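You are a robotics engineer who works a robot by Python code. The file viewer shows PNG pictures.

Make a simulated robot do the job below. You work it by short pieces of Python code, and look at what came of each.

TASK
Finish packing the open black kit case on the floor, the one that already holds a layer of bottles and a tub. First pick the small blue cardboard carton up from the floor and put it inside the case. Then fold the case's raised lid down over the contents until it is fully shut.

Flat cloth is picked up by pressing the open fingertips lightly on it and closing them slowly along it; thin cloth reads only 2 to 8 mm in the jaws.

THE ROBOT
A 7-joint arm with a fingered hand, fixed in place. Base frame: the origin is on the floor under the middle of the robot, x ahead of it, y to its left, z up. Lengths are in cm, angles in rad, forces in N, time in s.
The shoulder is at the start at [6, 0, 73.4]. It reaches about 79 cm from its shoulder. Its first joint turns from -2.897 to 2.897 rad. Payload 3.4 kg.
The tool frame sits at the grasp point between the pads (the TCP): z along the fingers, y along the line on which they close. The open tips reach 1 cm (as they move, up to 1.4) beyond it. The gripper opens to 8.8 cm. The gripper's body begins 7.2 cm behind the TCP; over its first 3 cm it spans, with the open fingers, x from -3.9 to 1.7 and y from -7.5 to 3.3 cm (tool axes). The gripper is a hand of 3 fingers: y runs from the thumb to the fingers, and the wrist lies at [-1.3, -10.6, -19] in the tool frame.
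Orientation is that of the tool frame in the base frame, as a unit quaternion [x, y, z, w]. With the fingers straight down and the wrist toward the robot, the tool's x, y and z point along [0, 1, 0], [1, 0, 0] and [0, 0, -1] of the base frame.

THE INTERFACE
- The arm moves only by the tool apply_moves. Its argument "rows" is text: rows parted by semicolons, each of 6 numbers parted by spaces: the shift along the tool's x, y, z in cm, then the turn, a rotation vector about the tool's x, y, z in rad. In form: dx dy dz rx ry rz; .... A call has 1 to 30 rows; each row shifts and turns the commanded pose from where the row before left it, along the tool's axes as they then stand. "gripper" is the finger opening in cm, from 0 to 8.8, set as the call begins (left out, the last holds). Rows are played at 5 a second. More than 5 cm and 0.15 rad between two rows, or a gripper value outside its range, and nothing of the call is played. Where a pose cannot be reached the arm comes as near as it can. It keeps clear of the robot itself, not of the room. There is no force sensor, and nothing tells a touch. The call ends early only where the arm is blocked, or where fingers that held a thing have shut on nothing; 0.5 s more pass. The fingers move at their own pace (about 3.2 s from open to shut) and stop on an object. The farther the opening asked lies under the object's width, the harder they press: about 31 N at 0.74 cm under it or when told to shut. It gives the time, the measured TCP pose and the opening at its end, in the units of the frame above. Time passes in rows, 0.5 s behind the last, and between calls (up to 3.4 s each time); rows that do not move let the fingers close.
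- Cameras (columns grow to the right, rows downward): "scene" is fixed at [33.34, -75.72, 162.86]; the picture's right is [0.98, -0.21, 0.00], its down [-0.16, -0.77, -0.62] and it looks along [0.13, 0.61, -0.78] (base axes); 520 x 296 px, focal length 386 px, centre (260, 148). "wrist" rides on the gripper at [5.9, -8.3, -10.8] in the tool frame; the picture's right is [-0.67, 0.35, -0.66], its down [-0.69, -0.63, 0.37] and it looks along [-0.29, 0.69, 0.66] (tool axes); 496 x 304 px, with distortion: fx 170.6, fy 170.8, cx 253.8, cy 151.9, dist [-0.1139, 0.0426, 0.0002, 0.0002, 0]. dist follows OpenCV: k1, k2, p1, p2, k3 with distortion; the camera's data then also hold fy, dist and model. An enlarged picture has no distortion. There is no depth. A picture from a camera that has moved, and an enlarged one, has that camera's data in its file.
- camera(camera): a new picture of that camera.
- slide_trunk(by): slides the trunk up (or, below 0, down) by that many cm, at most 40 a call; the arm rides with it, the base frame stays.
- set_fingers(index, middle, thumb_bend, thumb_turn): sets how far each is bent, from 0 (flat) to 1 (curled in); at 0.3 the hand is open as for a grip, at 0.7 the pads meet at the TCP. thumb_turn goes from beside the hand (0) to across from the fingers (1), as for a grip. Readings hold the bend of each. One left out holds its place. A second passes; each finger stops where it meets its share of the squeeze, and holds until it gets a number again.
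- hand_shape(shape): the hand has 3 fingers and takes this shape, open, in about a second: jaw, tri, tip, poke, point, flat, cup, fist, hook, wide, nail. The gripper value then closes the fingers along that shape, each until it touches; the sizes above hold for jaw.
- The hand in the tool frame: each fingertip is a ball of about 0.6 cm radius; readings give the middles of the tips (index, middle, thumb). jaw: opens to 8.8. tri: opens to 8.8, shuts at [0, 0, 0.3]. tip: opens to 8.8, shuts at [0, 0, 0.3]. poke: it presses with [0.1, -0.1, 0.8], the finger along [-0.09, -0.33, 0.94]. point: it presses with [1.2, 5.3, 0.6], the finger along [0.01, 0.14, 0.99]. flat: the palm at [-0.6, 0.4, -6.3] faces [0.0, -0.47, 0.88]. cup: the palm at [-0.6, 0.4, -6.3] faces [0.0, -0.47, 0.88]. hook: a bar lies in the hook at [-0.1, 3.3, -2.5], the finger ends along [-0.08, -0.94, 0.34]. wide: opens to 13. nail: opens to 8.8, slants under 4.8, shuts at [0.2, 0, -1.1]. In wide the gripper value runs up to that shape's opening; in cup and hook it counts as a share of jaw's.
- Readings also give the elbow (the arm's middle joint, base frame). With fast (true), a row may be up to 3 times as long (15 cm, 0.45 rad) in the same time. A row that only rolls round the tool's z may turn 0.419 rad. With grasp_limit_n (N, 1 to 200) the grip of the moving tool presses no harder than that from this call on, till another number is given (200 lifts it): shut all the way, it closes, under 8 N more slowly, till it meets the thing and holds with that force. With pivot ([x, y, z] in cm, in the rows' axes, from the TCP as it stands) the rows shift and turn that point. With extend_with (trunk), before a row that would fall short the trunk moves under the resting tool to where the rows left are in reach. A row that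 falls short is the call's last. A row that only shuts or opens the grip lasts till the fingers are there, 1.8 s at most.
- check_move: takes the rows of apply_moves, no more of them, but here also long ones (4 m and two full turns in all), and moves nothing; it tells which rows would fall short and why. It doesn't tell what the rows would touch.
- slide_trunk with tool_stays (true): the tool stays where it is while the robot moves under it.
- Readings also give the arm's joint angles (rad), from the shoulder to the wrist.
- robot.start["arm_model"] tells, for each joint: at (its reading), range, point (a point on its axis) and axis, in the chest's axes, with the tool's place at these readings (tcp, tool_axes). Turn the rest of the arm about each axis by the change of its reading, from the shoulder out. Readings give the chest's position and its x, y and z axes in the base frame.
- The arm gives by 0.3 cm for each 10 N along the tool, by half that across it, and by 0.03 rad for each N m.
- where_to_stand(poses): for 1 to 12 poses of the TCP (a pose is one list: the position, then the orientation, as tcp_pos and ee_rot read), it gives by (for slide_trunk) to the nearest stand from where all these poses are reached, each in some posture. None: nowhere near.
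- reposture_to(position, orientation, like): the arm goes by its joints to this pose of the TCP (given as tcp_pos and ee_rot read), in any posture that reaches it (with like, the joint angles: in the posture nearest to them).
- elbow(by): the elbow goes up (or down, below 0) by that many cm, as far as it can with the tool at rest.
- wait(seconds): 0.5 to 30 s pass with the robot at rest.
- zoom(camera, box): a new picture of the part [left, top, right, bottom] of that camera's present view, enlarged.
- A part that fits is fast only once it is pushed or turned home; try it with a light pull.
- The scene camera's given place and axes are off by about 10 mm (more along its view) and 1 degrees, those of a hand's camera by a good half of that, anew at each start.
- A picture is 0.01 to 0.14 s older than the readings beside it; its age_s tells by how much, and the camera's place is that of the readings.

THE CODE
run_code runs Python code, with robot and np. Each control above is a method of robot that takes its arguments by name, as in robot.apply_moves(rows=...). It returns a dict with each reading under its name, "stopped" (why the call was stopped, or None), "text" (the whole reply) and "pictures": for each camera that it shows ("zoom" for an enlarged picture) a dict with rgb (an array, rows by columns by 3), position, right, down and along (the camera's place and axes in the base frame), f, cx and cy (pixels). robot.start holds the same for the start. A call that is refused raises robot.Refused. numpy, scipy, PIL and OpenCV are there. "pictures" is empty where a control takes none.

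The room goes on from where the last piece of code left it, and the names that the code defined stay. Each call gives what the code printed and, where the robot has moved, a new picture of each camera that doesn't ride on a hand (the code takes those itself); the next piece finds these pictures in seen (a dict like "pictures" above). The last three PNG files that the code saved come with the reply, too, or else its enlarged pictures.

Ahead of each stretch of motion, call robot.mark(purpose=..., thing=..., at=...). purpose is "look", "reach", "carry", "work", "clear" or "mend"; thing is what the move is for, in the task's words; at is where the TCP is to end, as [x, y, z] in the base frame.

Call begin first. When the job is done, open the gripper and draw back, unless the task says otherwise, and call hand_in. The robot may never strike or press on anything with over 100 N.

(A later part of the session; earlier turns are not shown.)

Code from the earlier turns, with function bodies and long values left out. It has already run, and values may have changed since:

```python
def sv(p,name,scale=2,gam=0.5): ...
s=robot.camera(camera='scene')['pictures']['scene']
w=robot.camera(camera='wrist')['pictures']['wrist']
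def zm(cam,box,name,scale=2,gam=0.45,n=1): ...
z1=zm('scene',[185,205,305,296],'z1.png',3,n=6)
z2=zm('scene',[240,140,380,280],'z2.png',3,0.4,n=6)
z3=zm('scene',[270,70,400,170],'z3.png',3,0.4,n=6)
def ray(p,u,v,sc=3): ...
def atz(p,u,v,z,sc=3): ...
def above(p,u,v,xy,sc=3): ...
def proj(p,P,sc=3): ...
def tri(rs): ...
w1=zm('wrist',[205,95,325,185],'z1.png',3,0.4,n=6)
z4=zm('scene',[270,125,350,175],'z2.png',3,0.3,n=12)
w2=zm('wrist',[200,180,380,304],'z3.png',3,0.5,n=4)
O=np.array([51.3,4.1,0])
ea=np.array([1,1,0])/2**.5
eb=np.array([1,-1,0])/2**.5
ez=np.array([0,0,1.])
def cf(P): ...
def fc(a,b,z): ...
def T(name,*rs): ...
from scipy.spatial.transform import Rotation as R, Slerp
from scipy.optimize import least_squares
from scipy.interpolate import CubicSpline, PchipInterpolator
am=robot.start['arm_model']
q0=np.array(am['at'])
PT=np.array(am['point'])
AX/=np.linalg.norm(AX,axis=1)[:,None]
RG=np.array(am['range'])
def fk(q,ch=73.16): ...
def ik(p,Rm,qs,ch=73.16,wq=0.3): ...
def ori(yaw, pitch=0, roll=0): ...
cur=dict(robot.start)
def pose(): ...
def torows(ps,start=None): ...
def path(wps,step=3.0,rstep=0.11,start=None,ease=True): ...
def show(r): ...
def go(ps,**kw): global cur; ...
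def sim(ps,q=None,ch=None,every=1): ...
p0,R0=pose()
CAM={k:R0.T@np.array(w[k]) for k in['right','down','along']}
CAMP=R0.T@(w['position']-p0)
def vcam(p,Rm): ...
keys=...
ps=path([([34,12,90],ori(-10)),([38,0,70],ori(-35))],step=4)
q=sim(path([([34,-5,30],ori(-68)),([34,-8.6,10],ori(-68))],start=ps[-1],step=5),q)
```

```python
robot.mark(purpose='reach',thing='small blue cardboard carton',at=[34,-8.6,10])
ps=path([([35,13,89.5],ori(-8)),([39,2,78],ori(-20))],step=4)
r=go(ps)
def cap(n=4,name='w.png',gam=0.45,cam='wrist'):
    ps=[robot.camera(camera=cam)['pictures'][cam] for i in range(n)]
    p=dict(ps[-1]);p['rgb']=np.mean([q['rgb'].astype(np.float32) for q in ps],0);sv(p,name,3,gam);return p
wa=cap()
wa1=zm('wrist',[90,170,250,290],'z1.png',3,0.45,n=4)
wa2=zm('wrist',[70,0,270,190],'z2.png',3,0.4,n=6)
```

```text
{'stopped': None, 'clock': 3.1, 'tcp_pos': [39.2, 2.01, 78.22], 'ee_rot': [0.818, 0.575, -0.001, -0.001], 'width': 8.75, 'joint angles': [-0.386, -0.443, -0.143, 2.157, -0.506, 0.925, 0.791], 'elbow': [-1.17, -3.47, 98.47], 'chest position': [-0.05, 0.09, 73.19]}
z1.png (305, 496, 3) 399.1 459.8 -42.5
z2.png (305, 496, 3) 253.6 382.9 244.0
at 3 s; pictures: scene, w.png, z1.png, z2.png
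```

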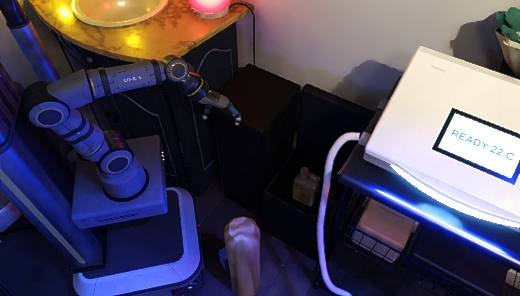

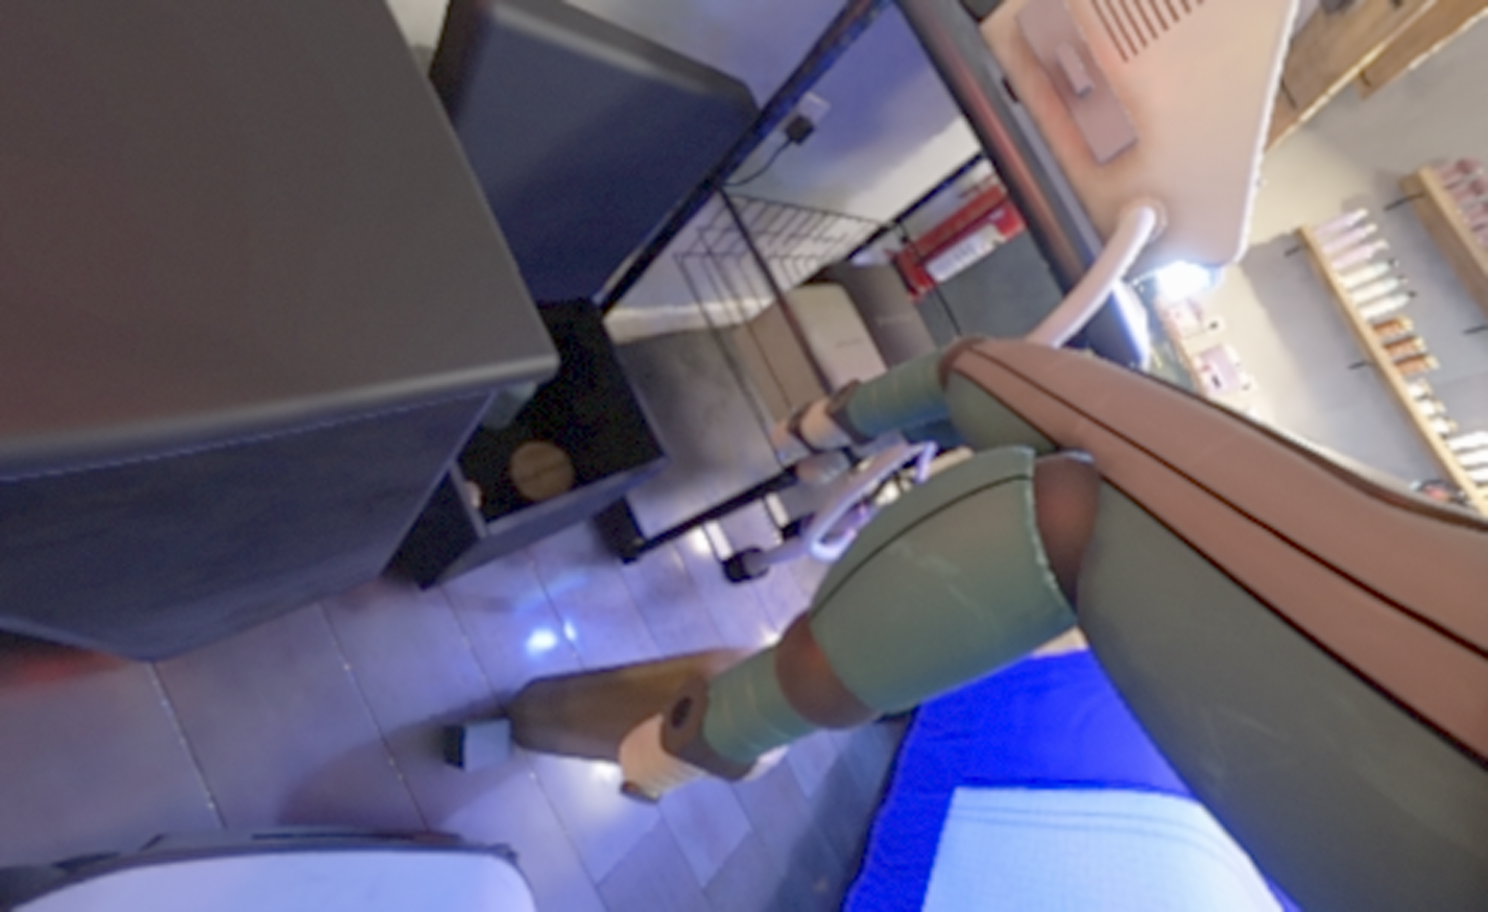

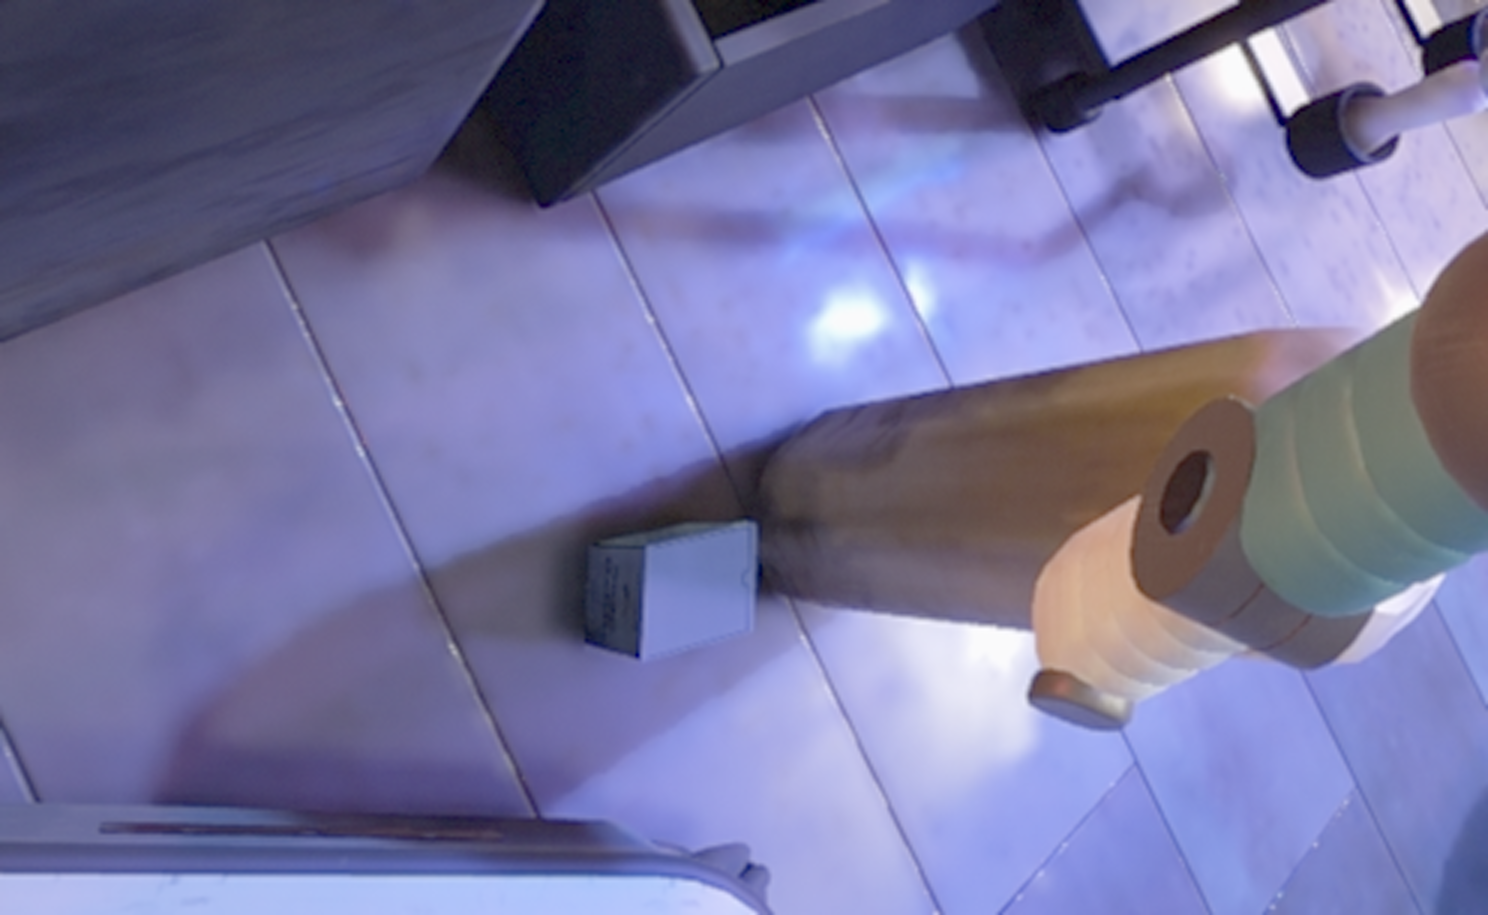

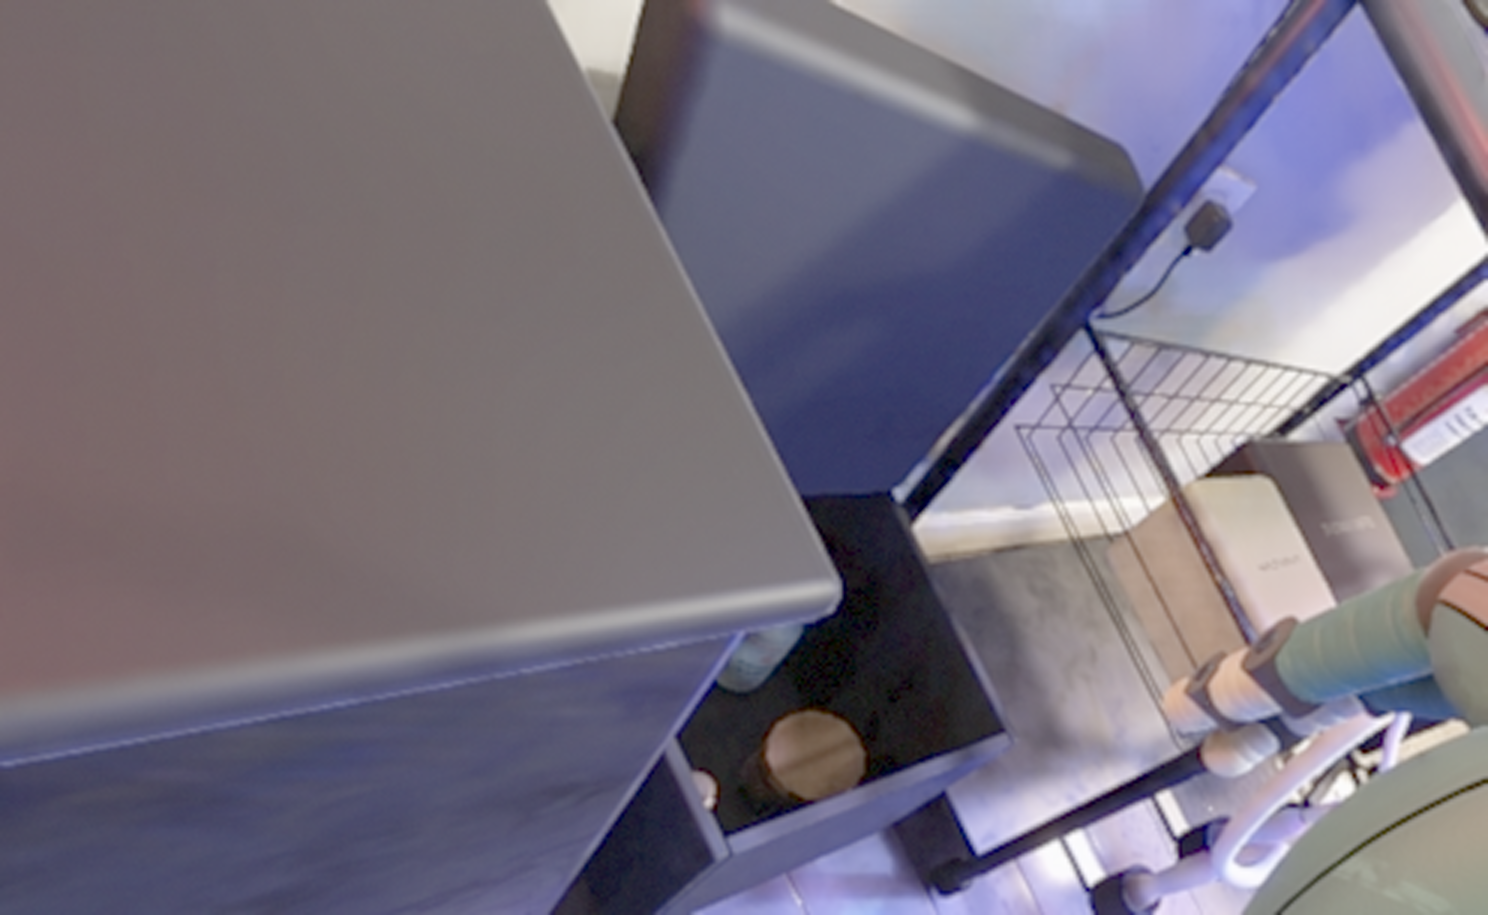

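```python
print('bottom',atz(wa1,588,546,0),atz(wa1,585,643,0))
T('c top -x+y',ray(z1,520,446),ray(wa1,640,659))
T('c top -x-y',ray(z1,579,540),ray(wa1,753,629))
for q in [(640,659),(753,629),(756,521),(645,546)]: print(atz(wa1,*q,12.2))
print('case FL floor',atz(wa1,543,208,0))
T('case FL',ray(z2,483,328),ray(wa1,720,68),ray(w2,246,233))
T('case FR',ray(z2,880,548),ray(wa2,1012,742),ray(w2,538,160))
T('lid top inner left',ray(z3,493,172),ray(w1,722,322),ray(wa2,712,15))
T('bin front right',ray(z3,132,548),ray(w2,543,80),ray(wa2,835,590))
T('hose start',ray(s,1082,408),ray(wa,1145,215))
print('base edge',atz(wa1,0,875,25),atz(wa1,660,875,25),atz(wa1,600,820,18))
wa3=zm('wrist',[130,95,235,185],'z1.png',3,0.3,n=10)
sa=zm('scene',[185,85,265,135],'z2.png',3,0.5,n=4)
print([ (pose()[0]+pose()[1]@np.array(t)) for t in cur['fingertips']], proj(sa,[ (pose()[0]+pose()[1]@np.array(t)) for t in cur['fingertips']]))
print(proj(wa2,[ (pose()[0]+pose()[1]@np.array(t)) for t in cur['fingertips']]),proj(wa1,[ (pose()[0]+pose()[1]@np.array(t)) for t in cur['fingertips']]))
wa4=zm('wrist',[120,0,300,110],'z3.png',3,0.5,n=6)
```

```text
bottom [34.92 -6.55  0.  ] [30.4  -8.36  0.  ]
c top -x+y [30.26 -8.17 13.38] case frame [-23.55  -6.2   13.38] [0.16, 0.16]
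c top -x-y [ 32.02 -12.83  13.63] case frame [-25.61  -1.67  13.63] [0.1, 0.1]
[30.38 -8.46 12.2 ]
[ 32.09 -13.27  12.2 ]
[ 36.83 -11.59  12.2 ]
[35.03 -6.74 12.2 ]
case FL floor [51.71  3.26  0.  ]
case FL [51.13  2.82 34.17] case frame [-1.02  0.78 34.17] [0.17, 0.73, 0.65]
case FR [ 70.39 -16.07  33.54] case frame [-0.76 27.76 33.54] [0.21, 0.26, 0.4]
lid top inner left [68.78 19.89 69.41] case frame [23.52  1.2  69.41] [0.03, 0.23, 0.25]
bin front right [51.51  7.34 65.02] case frame [ 2.44 -2.14 65.02] [0.09, 0.17, 0.25]
hose start [ 70.16 -20.57  90.54] case frame [-4.11 30.78 90.54] [0.07, 0.07]
base edge [23.89 10.49 25.  ] [24.04 -8.92 25.  ] [24.84 -7.83 18.  ]
z1.png (305, 496, 3) 545.4 488.6 193.3
z2.png (296, 520, 3) 2285.3 467.2 373.0
[array([43.97,  0.77, 77.98]), array([43.58, -0.56, 77.9 ]), array([34.46,  3.68, 78.14])] [[1083.16  676.62]
 [1074.12  742.01]
 [ 492.59  630.24]]
[[1197.24  706.84]
 [1233.16  745.66]
 [1019.55 1134.66]] [[1455.22 -167.67]
 [1511.75 -106.58]
 [1175.58  505.6 ]]
z3.png (305, 496, 3) 429.6 367.4 412.1
at 3 s; pictures: z1.png, z2.png, z3.png
```

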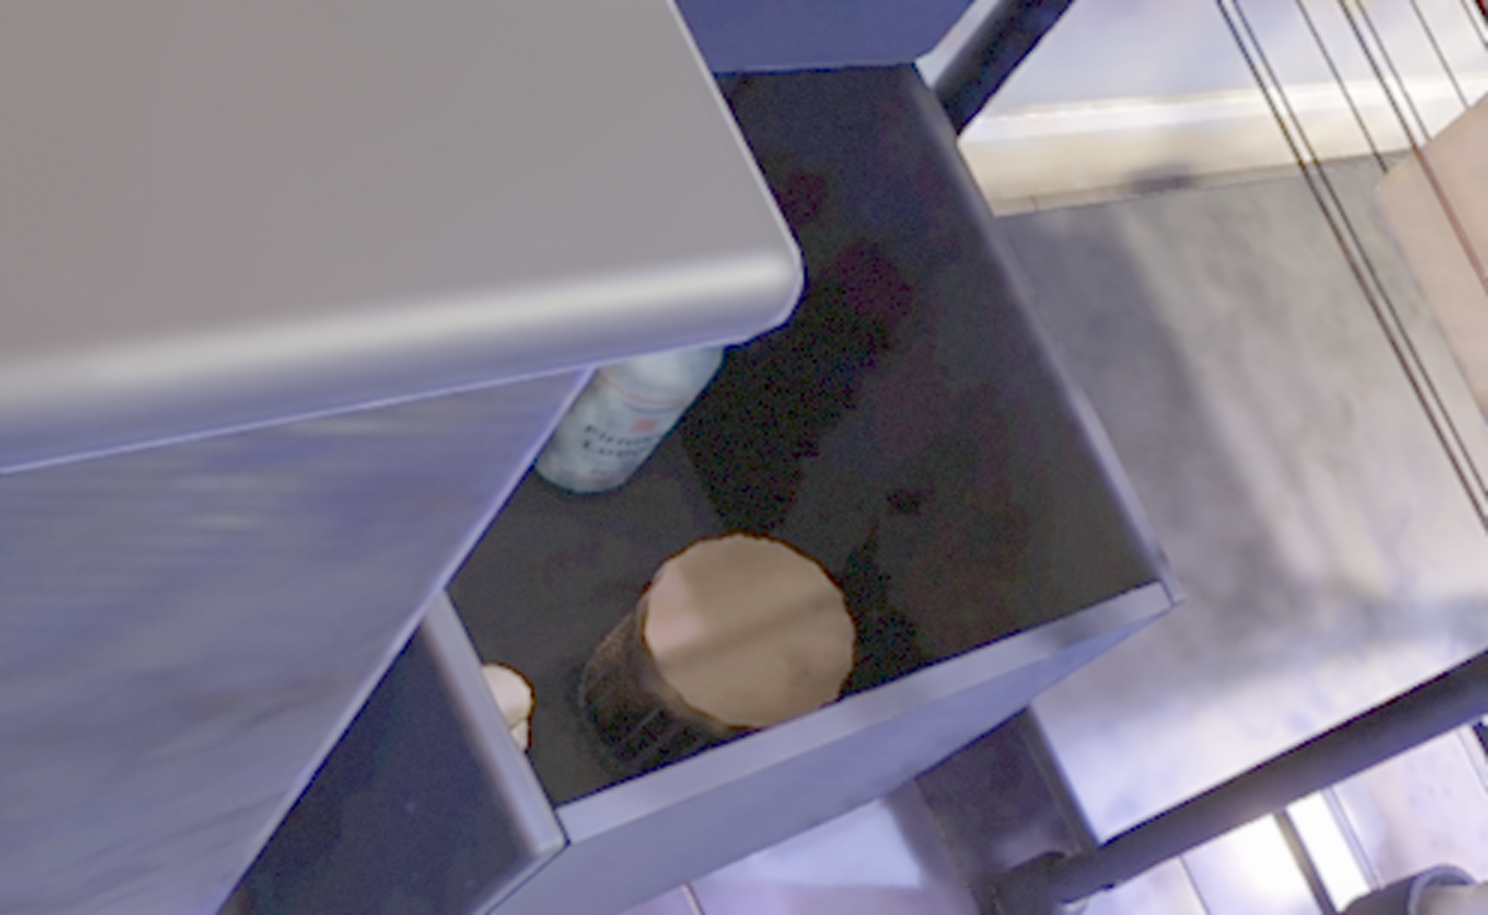

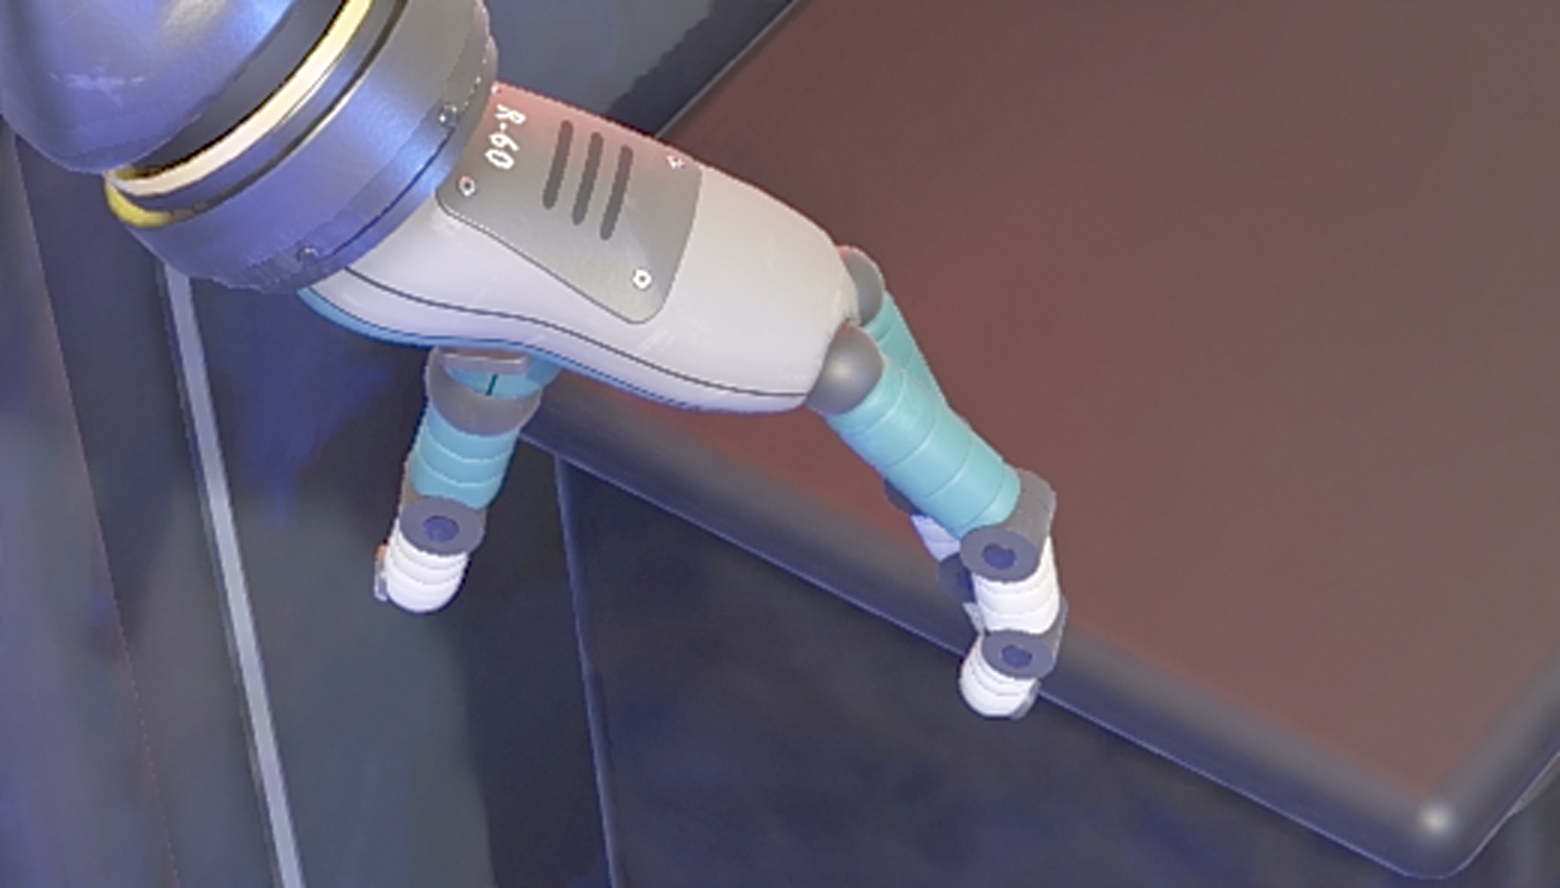

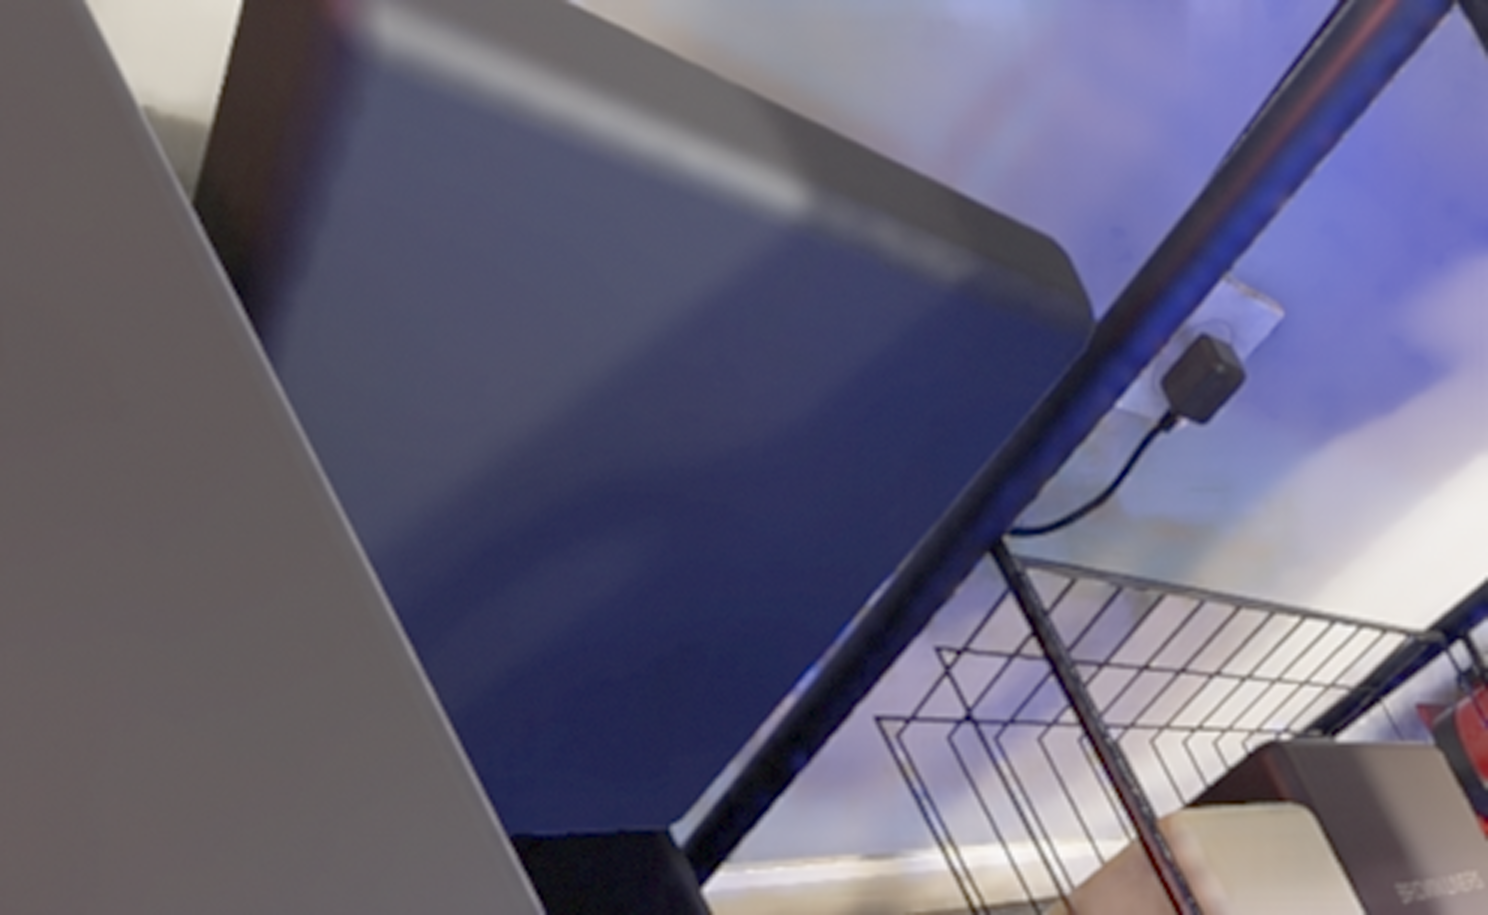

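```python
def corr(p,x):
    q=dict(p); M=np.array([p['right'],p['down'],p['along']]).T
    isS=np.linalg.norm(np.array(p['position'])-s['position'])<0.1
    d=x[:6] if isS else x[6:12]
    q['position']=np.array(p['position'])+M@d[:3]
    M2=M@R.from_rotvec(d[3:]).as_matrix(); q['right'],q['down'],q['along']=M2.T
    return q
pa,Ra=pose(); ft=np.array(cur['fingertips'])
OBS={
'c1':[(z1,520,446),(wa1,640,659)],'c2':[(z1,579,540),(wa1,753,629)],
'c1b':[(wa1,585,643)],'c2b':[(z1,598,650)],
'f1':[(z1,995,272),(wa1,594,192)],'f2':[(z1,1257,423),(wa1,810,97)],'f3':[(z1,803,53),(wa1,266,240)],
'FLb':[(z1,967,248),(wa1,552,207)],
'FLi':[(z2,506,322),(wa3,553,808),(w2,262,210)],'FLo':[(z2,495,338),(wa3,569,843),(w2,265,229)],
'FRi':[(wa3,1158,582),(w2,529,147)],'FRo':[(wa3,1184,600),(w2,538,160),(z2,884,549)],
'binFR':[(sa,1437,830),(w2,538,82),(wa3,780,280)],
'lidTL':[(z3,495,175),(w1,722,322),(wa4,362,22)],
'post':[(z1,747,230),(w2,655,665)],
'hose':[(s,1082,408),(wa,1145,215)],
}
KN=[(pa+Ra@ft[1],sa,997,683,0.15),(pa+Ra@ft[2],sa,421,577,0.15),(p0+R0@ft[0],w1,712,522,0.1),(p0+R0@ft[1],w1,803,620,0.1),(p0+R0@ft[2],s,483,114,0.3),(p0+R0@ft[1],s,583,108,0.3)]
FLOOR=['c1b','c2b','f1','f2','f3','FLb']; VERT=[('c1','c1b'),('c2','c2b'),('FLo','FLb')]; SAMEZ=[('c1','c2'),('FLi','FLo'),('FLi','FRi'),('FRi','FRo')]
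def ba():
    names=list(OBS)
    X0=[tri([ray(*o) for o in OBS[n]])[0] if len(OBS[n])>1 else atz(*OBS[n][0],0) for n in names]
    def res(v):
        x=v[:12];P=dict(zip(names,v[12:].reshape(-1,3)))
        r=list(x/np.array([1,1,1.5,.015,.015,.015,.5,.5,.5,.01,.01,.01]))
        for n in names:
            for p,u,vv in OBS[n]:
                o,d=ray(corr(p,x),u,vv); r+=list(np.cross(P[n]-o,d)/(0.4 if n in('binFR','lidTL','hose') else 0.15))
        for Q,p,u,vv,sg in KN:
            o,d=ray(corr(p,x),u,vv); r+=list(np.cross(Q-o,d)/sg)
        r+=[P[n][2]/0.1 for n in FLOOR]
        for a,b in VERT: r+=list((P[a]-P[b])[:2]/0.05)
        for a,b in SAMEZ: r.append((P[a]-P[b])[2]/0.05)
        return np.array(r)
    so=least_squares(res,np.r_[np.zeros(12),np.ravel(X0)],loss='soft_l1')
    print('cost',so.cost,'scene',so.x[:3],np.degrees(so.x[3:6]),'wrist',so.x[6:9],np.degrees(so.x[9:12]))
    P=dict(zip(names,so.x[12:].reshape(-1,3)))
    for n in names: print(n,P[n],cf(P[n]),[round(float(np.linalg.norm(np.cross(P[n]-o,d))),2) for o,d in [ray(corr(p,so.x),u,v) for p,u,v in OBS[n]]])
    return so.x[:12],P
X,PP=ba()
C=lambda p:corr(p,X)
h=PP['c1'][2]
cc=[atz(C(wa1),*q,h) for q in [(640,659),(753,629),(756,521),(645,546)]];print(cc,np.mean(cc,0))
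```

```text
cost 10.430625025761518 scene [ 0.15 -0.1  -0.05] [-0.54  0.51  0.  ] wrist [-0.15  0.02  1.31] [ 0.18  0.56 -0.24]
c1 [31.46 -9.59 12.53] [-23.71  -4.35  12.53] [0.09, 0.08]
c2 [ 33.16 -14.2   12.53] [-25.77   0.11  12.53] [0.03, 0.06]
c1b [31.47 -9.6   0.  ] [-23.71  -4.34   0.  ] [0.08]
c2b [ 33.16 -14.2    0.01] [-25.76   0.11   0.01] [0.03]
f1 [54.24 -0.25  0.  ] [-0.99  5.16  0.  ] [0.05, 0.05]
f2 [ 64.25 -10.07   0.01] [-0.87 19.18  0.01] [0.04, 0.04]
f3 [47.59 13.   -0.01] [ 3.67 -8.92 -0.01] [0.04, 0.04]
FLb [53.04  1.19 -0.01] [-0.82  3.29 -0.01] [0.13, 0.35]
FLi [53.94  1.98 32.91] [ 0.37  3.36 32.91] [0.08, 0.04, 0.13]
FLo [53.05  1.17 32.92] [-0.84  3.3  32.92] [0.11, 0.04, 0.17]
FRi [ 72.1  -16.13  32.9 ] [ 0.4  29.01 32.9 ] [0.04, 0.04]
FRo [ 71.92 -17.53  32.89] [-0.72 29.87 32.89] [0.06, 0.13, 0.11]
binFR [52.69  6.6  63.78] [ 2.75 -0.79 63.78] [0.05, 0.05, 0.01]
lidTL [70.28 19.23 68.25] [24.12  2.72 68.25] [0.23, 0.16, 0.08]
post [ 39.95 -21.35  52.14] [-26.03   9.97  52.14] [0.17, 0.16]
hose [ 71.13 -21.32  90.03] [-3.95 32.   90.03] [0.12, 0.12]
[array([31.48, -9.51, 12.53]), array([ 33.17, -14.27,  12.53]), array([ 37.85, -12.6 ,  12.53]), array([36.06, -7.82, 12.53])] [ 34.64 -11.05  12.53]
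at 3 s; pictures: none, as the robot has not moved
```

```python
O=np.array([52.0,1.9,0])
def ikv(p,Rm,qs,ch):
    def f(q):
        a,b,_=fk(q,ch); return np.r_[a-p,30*R.from_matrix(b@Rm.T).as_rotvec(),0.5*q[2]]
    r=least_squares(f,np.clip(qs,RG[:,0]+1e-3,RG[:,1]-1e-3),bounds=(RG[:,0],RG[:,1]))
    pts=fk(r.x,ch)[2]
    return r.x,round(float(np.linalg.norm(r.fun[:6])),2),pts[3],pts[5]
for ch in(73,68,63):
  for pr in[(0,0),(0,-10),(0,10),(-8,0)]:
    print(ch,pr,*ikv(np.array([34.4,-10.8,10.3]),ori(-70,*pr),np.array([0,1.8,0,1.5,-2.4,1,2.9]),ch))
  print(' neg',*ikv(np.array([34.4,-10.8,10.3]),ori(-70),np.array([0,1.8,0,1.5,.7,-1,0]),ch))
  for y in (30,45,60): print(' place',y,*ikv(fc(12,9,25),ori(y),np.array([0,1.5,0,.7,1,.6,0]),ch))
  print(' lid',*ikv(fc(27,11,66),ori(45,30,-30),np.array([0,1.2,0,.7,.5,.6,0]),ch))
print(ori(-70,0,-10))
ps=path([([38,-3,55],ori(-50)),([35,-7,35],ori(-70)),([33.6,-8.6,22],ori(-70)),([34.4,-10.8,10.3],ori(-70))],step=4)
r=robot.check_move(rows=torows(ps));print({k:v for k,v in r.items() if k!='pictures'})
# post from silhouette
print('post edges',[ (atz(C(wa1),*q,z)) for q,z in[((830,410),5),((850,607),5),((760,500),0)]])
# base height from right edge in the two views
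for z in(15,20,25,30): print(z,atz(C(wa),535,905,z),atz(C(wa1),660,875,z),atz(C(z1),342,480,z),atz(C(z1),280,665,z),atz(C(z1),100,755,z))
```

```text
73 (0, 0) [ 0.47  1.99  0.29  1.3  -2.39  0.94  3.  ] 0.0 [26.45 -9.14 59.37] [29.57 -1.28 29.28]
73 (0, -10) [ 0.01  1.95 -0.    1.18 -1.69  0.66  2.84] 0.0 [28.93 -0.14 60.24] [32.68 -0.15 29.22]
73 (0, 10) [ 0.83  2.06  0.42  1.4  -2.83  1.06  3.  ] 0.98 [ 21.56 -14.85  58.02] [26.94 -2.8  29.69]
73 (-8, 0) [ 0.47  1.91  0.23  1.33 -2.34  0.74  3.  ] 0.0 [27.22 -9.77 61.09] [30.51 -3.86 30.57]
 neg [ 0.06  1.94  0.    1.3   1.06 -0.69  0.13] 0.0 [29.05 -1.28 60.54] [29.58 -1.28 29.28]
 place 30 [ 0.04  1.95 -0.    0.24  0.76  0.47 -1.16] 2.15 [28.84 -0.91 60.13] [56.05 -2.05 44.77]
 place 45 [ 0.07  1.94 -0.    0.24  0.84  0.62 -1.46] 3.7 [28.96 -1.63 60.41] [56.3  -3.62 45.38]
 place 60 [ 0.09  1.93 -0.01  0.24  0.84  0.77 -1.68] 5.52 [29.11 -2.08 60.75] [56.63 -4.59 46.14]
 lid [-0.12  1.06  0.    0.85  1.71  0.22 -2.26] 0.0 [30.23  2.96 82.72] [60.42  6.61 75.5 ]
68 (0, 0) [ 0.56  1.82  0.34  1.57 -2.43  1.05  3.  ] 0.0 [ 27.32 -12.    58.56] [29.57 -1.28 29.28]
68 (0, -10) [ 0.01  1.73  0.    1.47 -1.78  0.68  2.95] 0.0 [31.13 -0.15 60.43] [32.68 -0.15 29.22]
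68 (0, 10) [ 0.9   1.93  0.43  1.63 -2.84  1.16  3.  ] 0.0 [ 21.61 -17.2   55.86] [26.49 -2.4  28.77]
68 (-8, 0) [ 0.55  1.73  0.28  1.59 -2.38  0.83  3.  ] 0.0 [ 27.94 -12.29  60.56] [30.51 -3.86 30.57]
 neg [ 0.06  1.73  0.    1.57  0.99 -0.72  0.22] 0.0 [31.11 -1.39 60.5 ] [29.58 -1.28 29.28]
 place 30 [ 0.05  1.87 -0.    0.24  0.65  0.56 -1.05] 0.11 [29.83 -1.06 57.06] [58.2  -2.36 44.02]
 place 45 [ 0.08  1.86 -0.    0.24  0.76  0.71 -1.37] 1.74 [29.88 -1.81 57.29] [58.32 -4.02 44.51]
 place 60 [ 0.1   1.85 -0.    0.24  0.78  0.85 -1.6 ] 3.66 [29.98 -2.27 57.58] [58.52 -5.01 45.16]
 lid [-0.12  1.    0.    0.8   1.22  0.24 -1.75] 0.0 [29.6   2.89 79.17] [60.42  6.62 75.5 ]
63 (0, 0) [ 0.61  1.64  0.37  1.79 -2.41  1.11  3.  ] 0.0 [ 27.75 -13.73  57.9 ] [29.57 -1.28 29.28]
63 (0, -10) [ 0.01  1.54  0.    1.7  -1.81  0.68  3.  ] 0.0 [32.13 -0.16 60.47] [32.68 -0.15 29.22]
63 (0, 10) [ 0.93  1.77  0.45  1.85 -2.79  1.23  3.  ] 0.0 [ 22.14 -19.    54.9 ] [26.49 -2.4  28.77]
63 (-8, 0) [ 0.59  1.55  0.31  1.81 -2.36  0.87  3.  ] 0.0 [ 28.23 -13.62  60.18] [30.51 -3.86 30.57]
 neg [ 0.06  1.54  0.    1.79  0.96 -0.74  0.26] 0.0 [32.08 -1.45 60.44] [29.58 -1.28 29.28]
 place 30 [ 0.05  1.52  0.    0.74  0.83  0.45 -1.25] 0.0 [32.15 -1.18 61.04] [58.32 -2.38 43.99]
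 place 45 [ 0.08  1.78 -0.    0.24  0.69  0.8  -1.28] 0.14 [30.7  -1.96 54.35] [60.1  -4.34 44.02]
 place 60 [ 0.1   1.77 -0.    0.24  0.74  0.94 -1.53] 2.14 [30.73 -2.42 54.57] [60.18 -5.35 44.51]
 lid [-0.12  0.98  0.    0.67  0.78  0.32 -1.3 ] 0.0 [29.4   2.86 74.6 ] [60.42  6.62 75.5 ]
[[ 0.93  0.34 -0.16]
 [ 0.34 -0.94 -0.06]
 [-0.17  0.   -0.98]]
{'stopped': None, 'text': 'every row is in reach\nfingertips at the last pose, as now bent (base frame): [[36.5, -15.3, 10.0], [35.2, -15.9, 9.9], [32.7, -6.2, 10.1]]', 'every row is in reach': '', 'fingertips at the last pose, as now bent (base frame)': [[36.5, -15.3, 10.0], [35.2, -15.9, 9.9], [32.7, -6.2, 10.1]]}
post edges [array([ 44.61, -16.9 ,   5.  ]), array([ 34.69, -21.74,   5.  ]), array([ 39.61, -16.14,   0.  ])]
15 [ 19.18 -21.35  15.  ] [ 23.76 -13.01  15.  ] [ 24.06 -10.64  15.  ] [ 20.75 -17.79  15.  ] [ 13.48 -19.89  15.  ]
20 [ 20.2  -19.21  20.  ] [ 24.46 -11.45  20.  ] [ 24.38 -12.84  20.  ] [ 21.18 -19.75  20.  ] [ 14.16 -21.77  20.  ]
25 [ 21.21 -17.07  25.  ] [25.17 -9.88 25.  ] [ 24.7  -15.04  25.  ] [ 21.61 -21.7   25.  ] [ 14.84 -23.66  25.  ]
30 [ 22.23 -14.93  30.  ] [25.87 -8.31 30.  ] [ 25.01 -17.24  30.  ] [ 22.04 -23.66  30.  ] [ 15.51 -25.55  30.  ]
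at 3 s; pictures: scene
```

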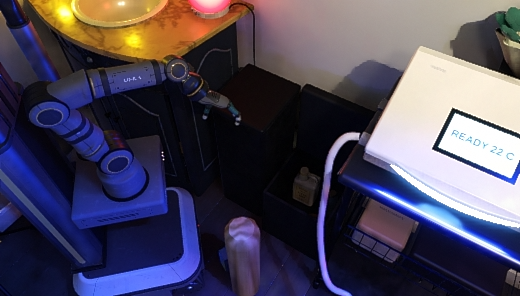

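```python
RGp=ori(-70,0,-5)
ps=path([([40,-1.5,58],ori(-42,0,-2)),([37.5,-5,39],ori(-62,0,-5)),([33.9,-8.8,20],RGp)],step=4)
q=sim(ps,every=2)
print(robot.check_move(rows=torows(ps))['text'])
robot.mark(purpose='reach',thing='small blue cardboard carton',at=[34.4,-10.8,10.3])
r=go(ps,gripper=7.0)
wb=cap()
wb1=zm('wrist',[110,130,330,304],'z1.png',3,0.45,n=4)
sb=zm('scene',[185,205,305,296],'z2.png',3,n=4)
print(cur['fingertips'])
```

```text
[39.41  1.68 76.25] q [-0.36 -0.42 -0.13  2.2  -0.54  0.88  0.85] err 0.00 elb [-0.97 -3.1  98.34] wr [29.19  4.5  95.27]
[39.89  0.33 68.4 ] q [-0.27 -0.29 -0.06  2.35 -0.72  0.71  1.2 ] err 0.00 elb [ 2.02 -1.3  99.14] wr [30.33  4.87 87.43]
[40.   -1.04 60.57] q [-0.22 -0.07 -0.02  2.43 -1.02  0.6   1.69] err 0.00 elb [ 7.68  0.32 99.43] wr [31.36  5.1  79.59]
[39.7  -2.44 52.77] q [-0.25  0.23 -0.06  2.43 -1.34  0.57  2.21] err 0.00 elb [15.13  2.14 97.75] wr [32.31  5.11 71.81]
[38.53 -3.87 45.  ] q [-0.28  0.56 -0.1   2.36 -1.55  0.56  2.64] err 0.00 elb [22.14  4.32 93.48] wr [32.62  4.89 64.05]
[37.22 -5.33 37.27] q [-0.27  0.88 -0.1   2.22 -1.68  0.57  2.94] err 0.00 elb [27.57  5.66 87.09] wr [32.7   4.26 56.29]
[35.86 -6.85 29.57] q [ 0.22  1.23  0.27  2.04 -2.    0.93  3.  ] err 0.01 elb [31.19 -4.76 78.87] wr [31.9   2.98 48.59]
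[34.31 -8.4  21.91] q [ 0.38  1.55  0.31  1.81 -2.16  1.03  3.  ] err 0.00 elb [30.66 -8.54 70.48] wr [30.9   1.63 40.93]
[33.9 -8.8 20. ] q [ 0.39  1.62  0.31  1.74 -2.18  1.03  3.  ] err 0.00 elb [30.27 -8.82 68.59] wr [30.63  1.29 39.02]
every row is in reach
fingertips at the last pose, as now bent (base frame): [[36.0, -13.3, 19.6], [34.7, -13.9, 19.6], [32.2, -4.2, 19.8]]
{'stopped': None, 'clock': 7.0, 'tcp_pos': [33.84, -8.97, 20.03], 'ee_rot': [0.984, 0.172, -0.042, 0.01], 'width': 7.03, 'joint angles': [0.384, 1.627, 0.3, 1.738, -2.178, 1.028, 3.011], 'elbow': [30.21, -8.49, 68.95], 'chest position': [-0.01, 0.08, 73.17]}
z1.png (305, 496, 3) 277.8 307.0 38.1
z2.png (296, 520, 3) 1255.7 308.8 -185.4
[[0.47, 4.19, 0.29], [-0.9, 4.09, 0.34], [0.07, -4.16, 0.28]]
at 7 s; pictures: scene, w.png, z1.png, z2.png
```

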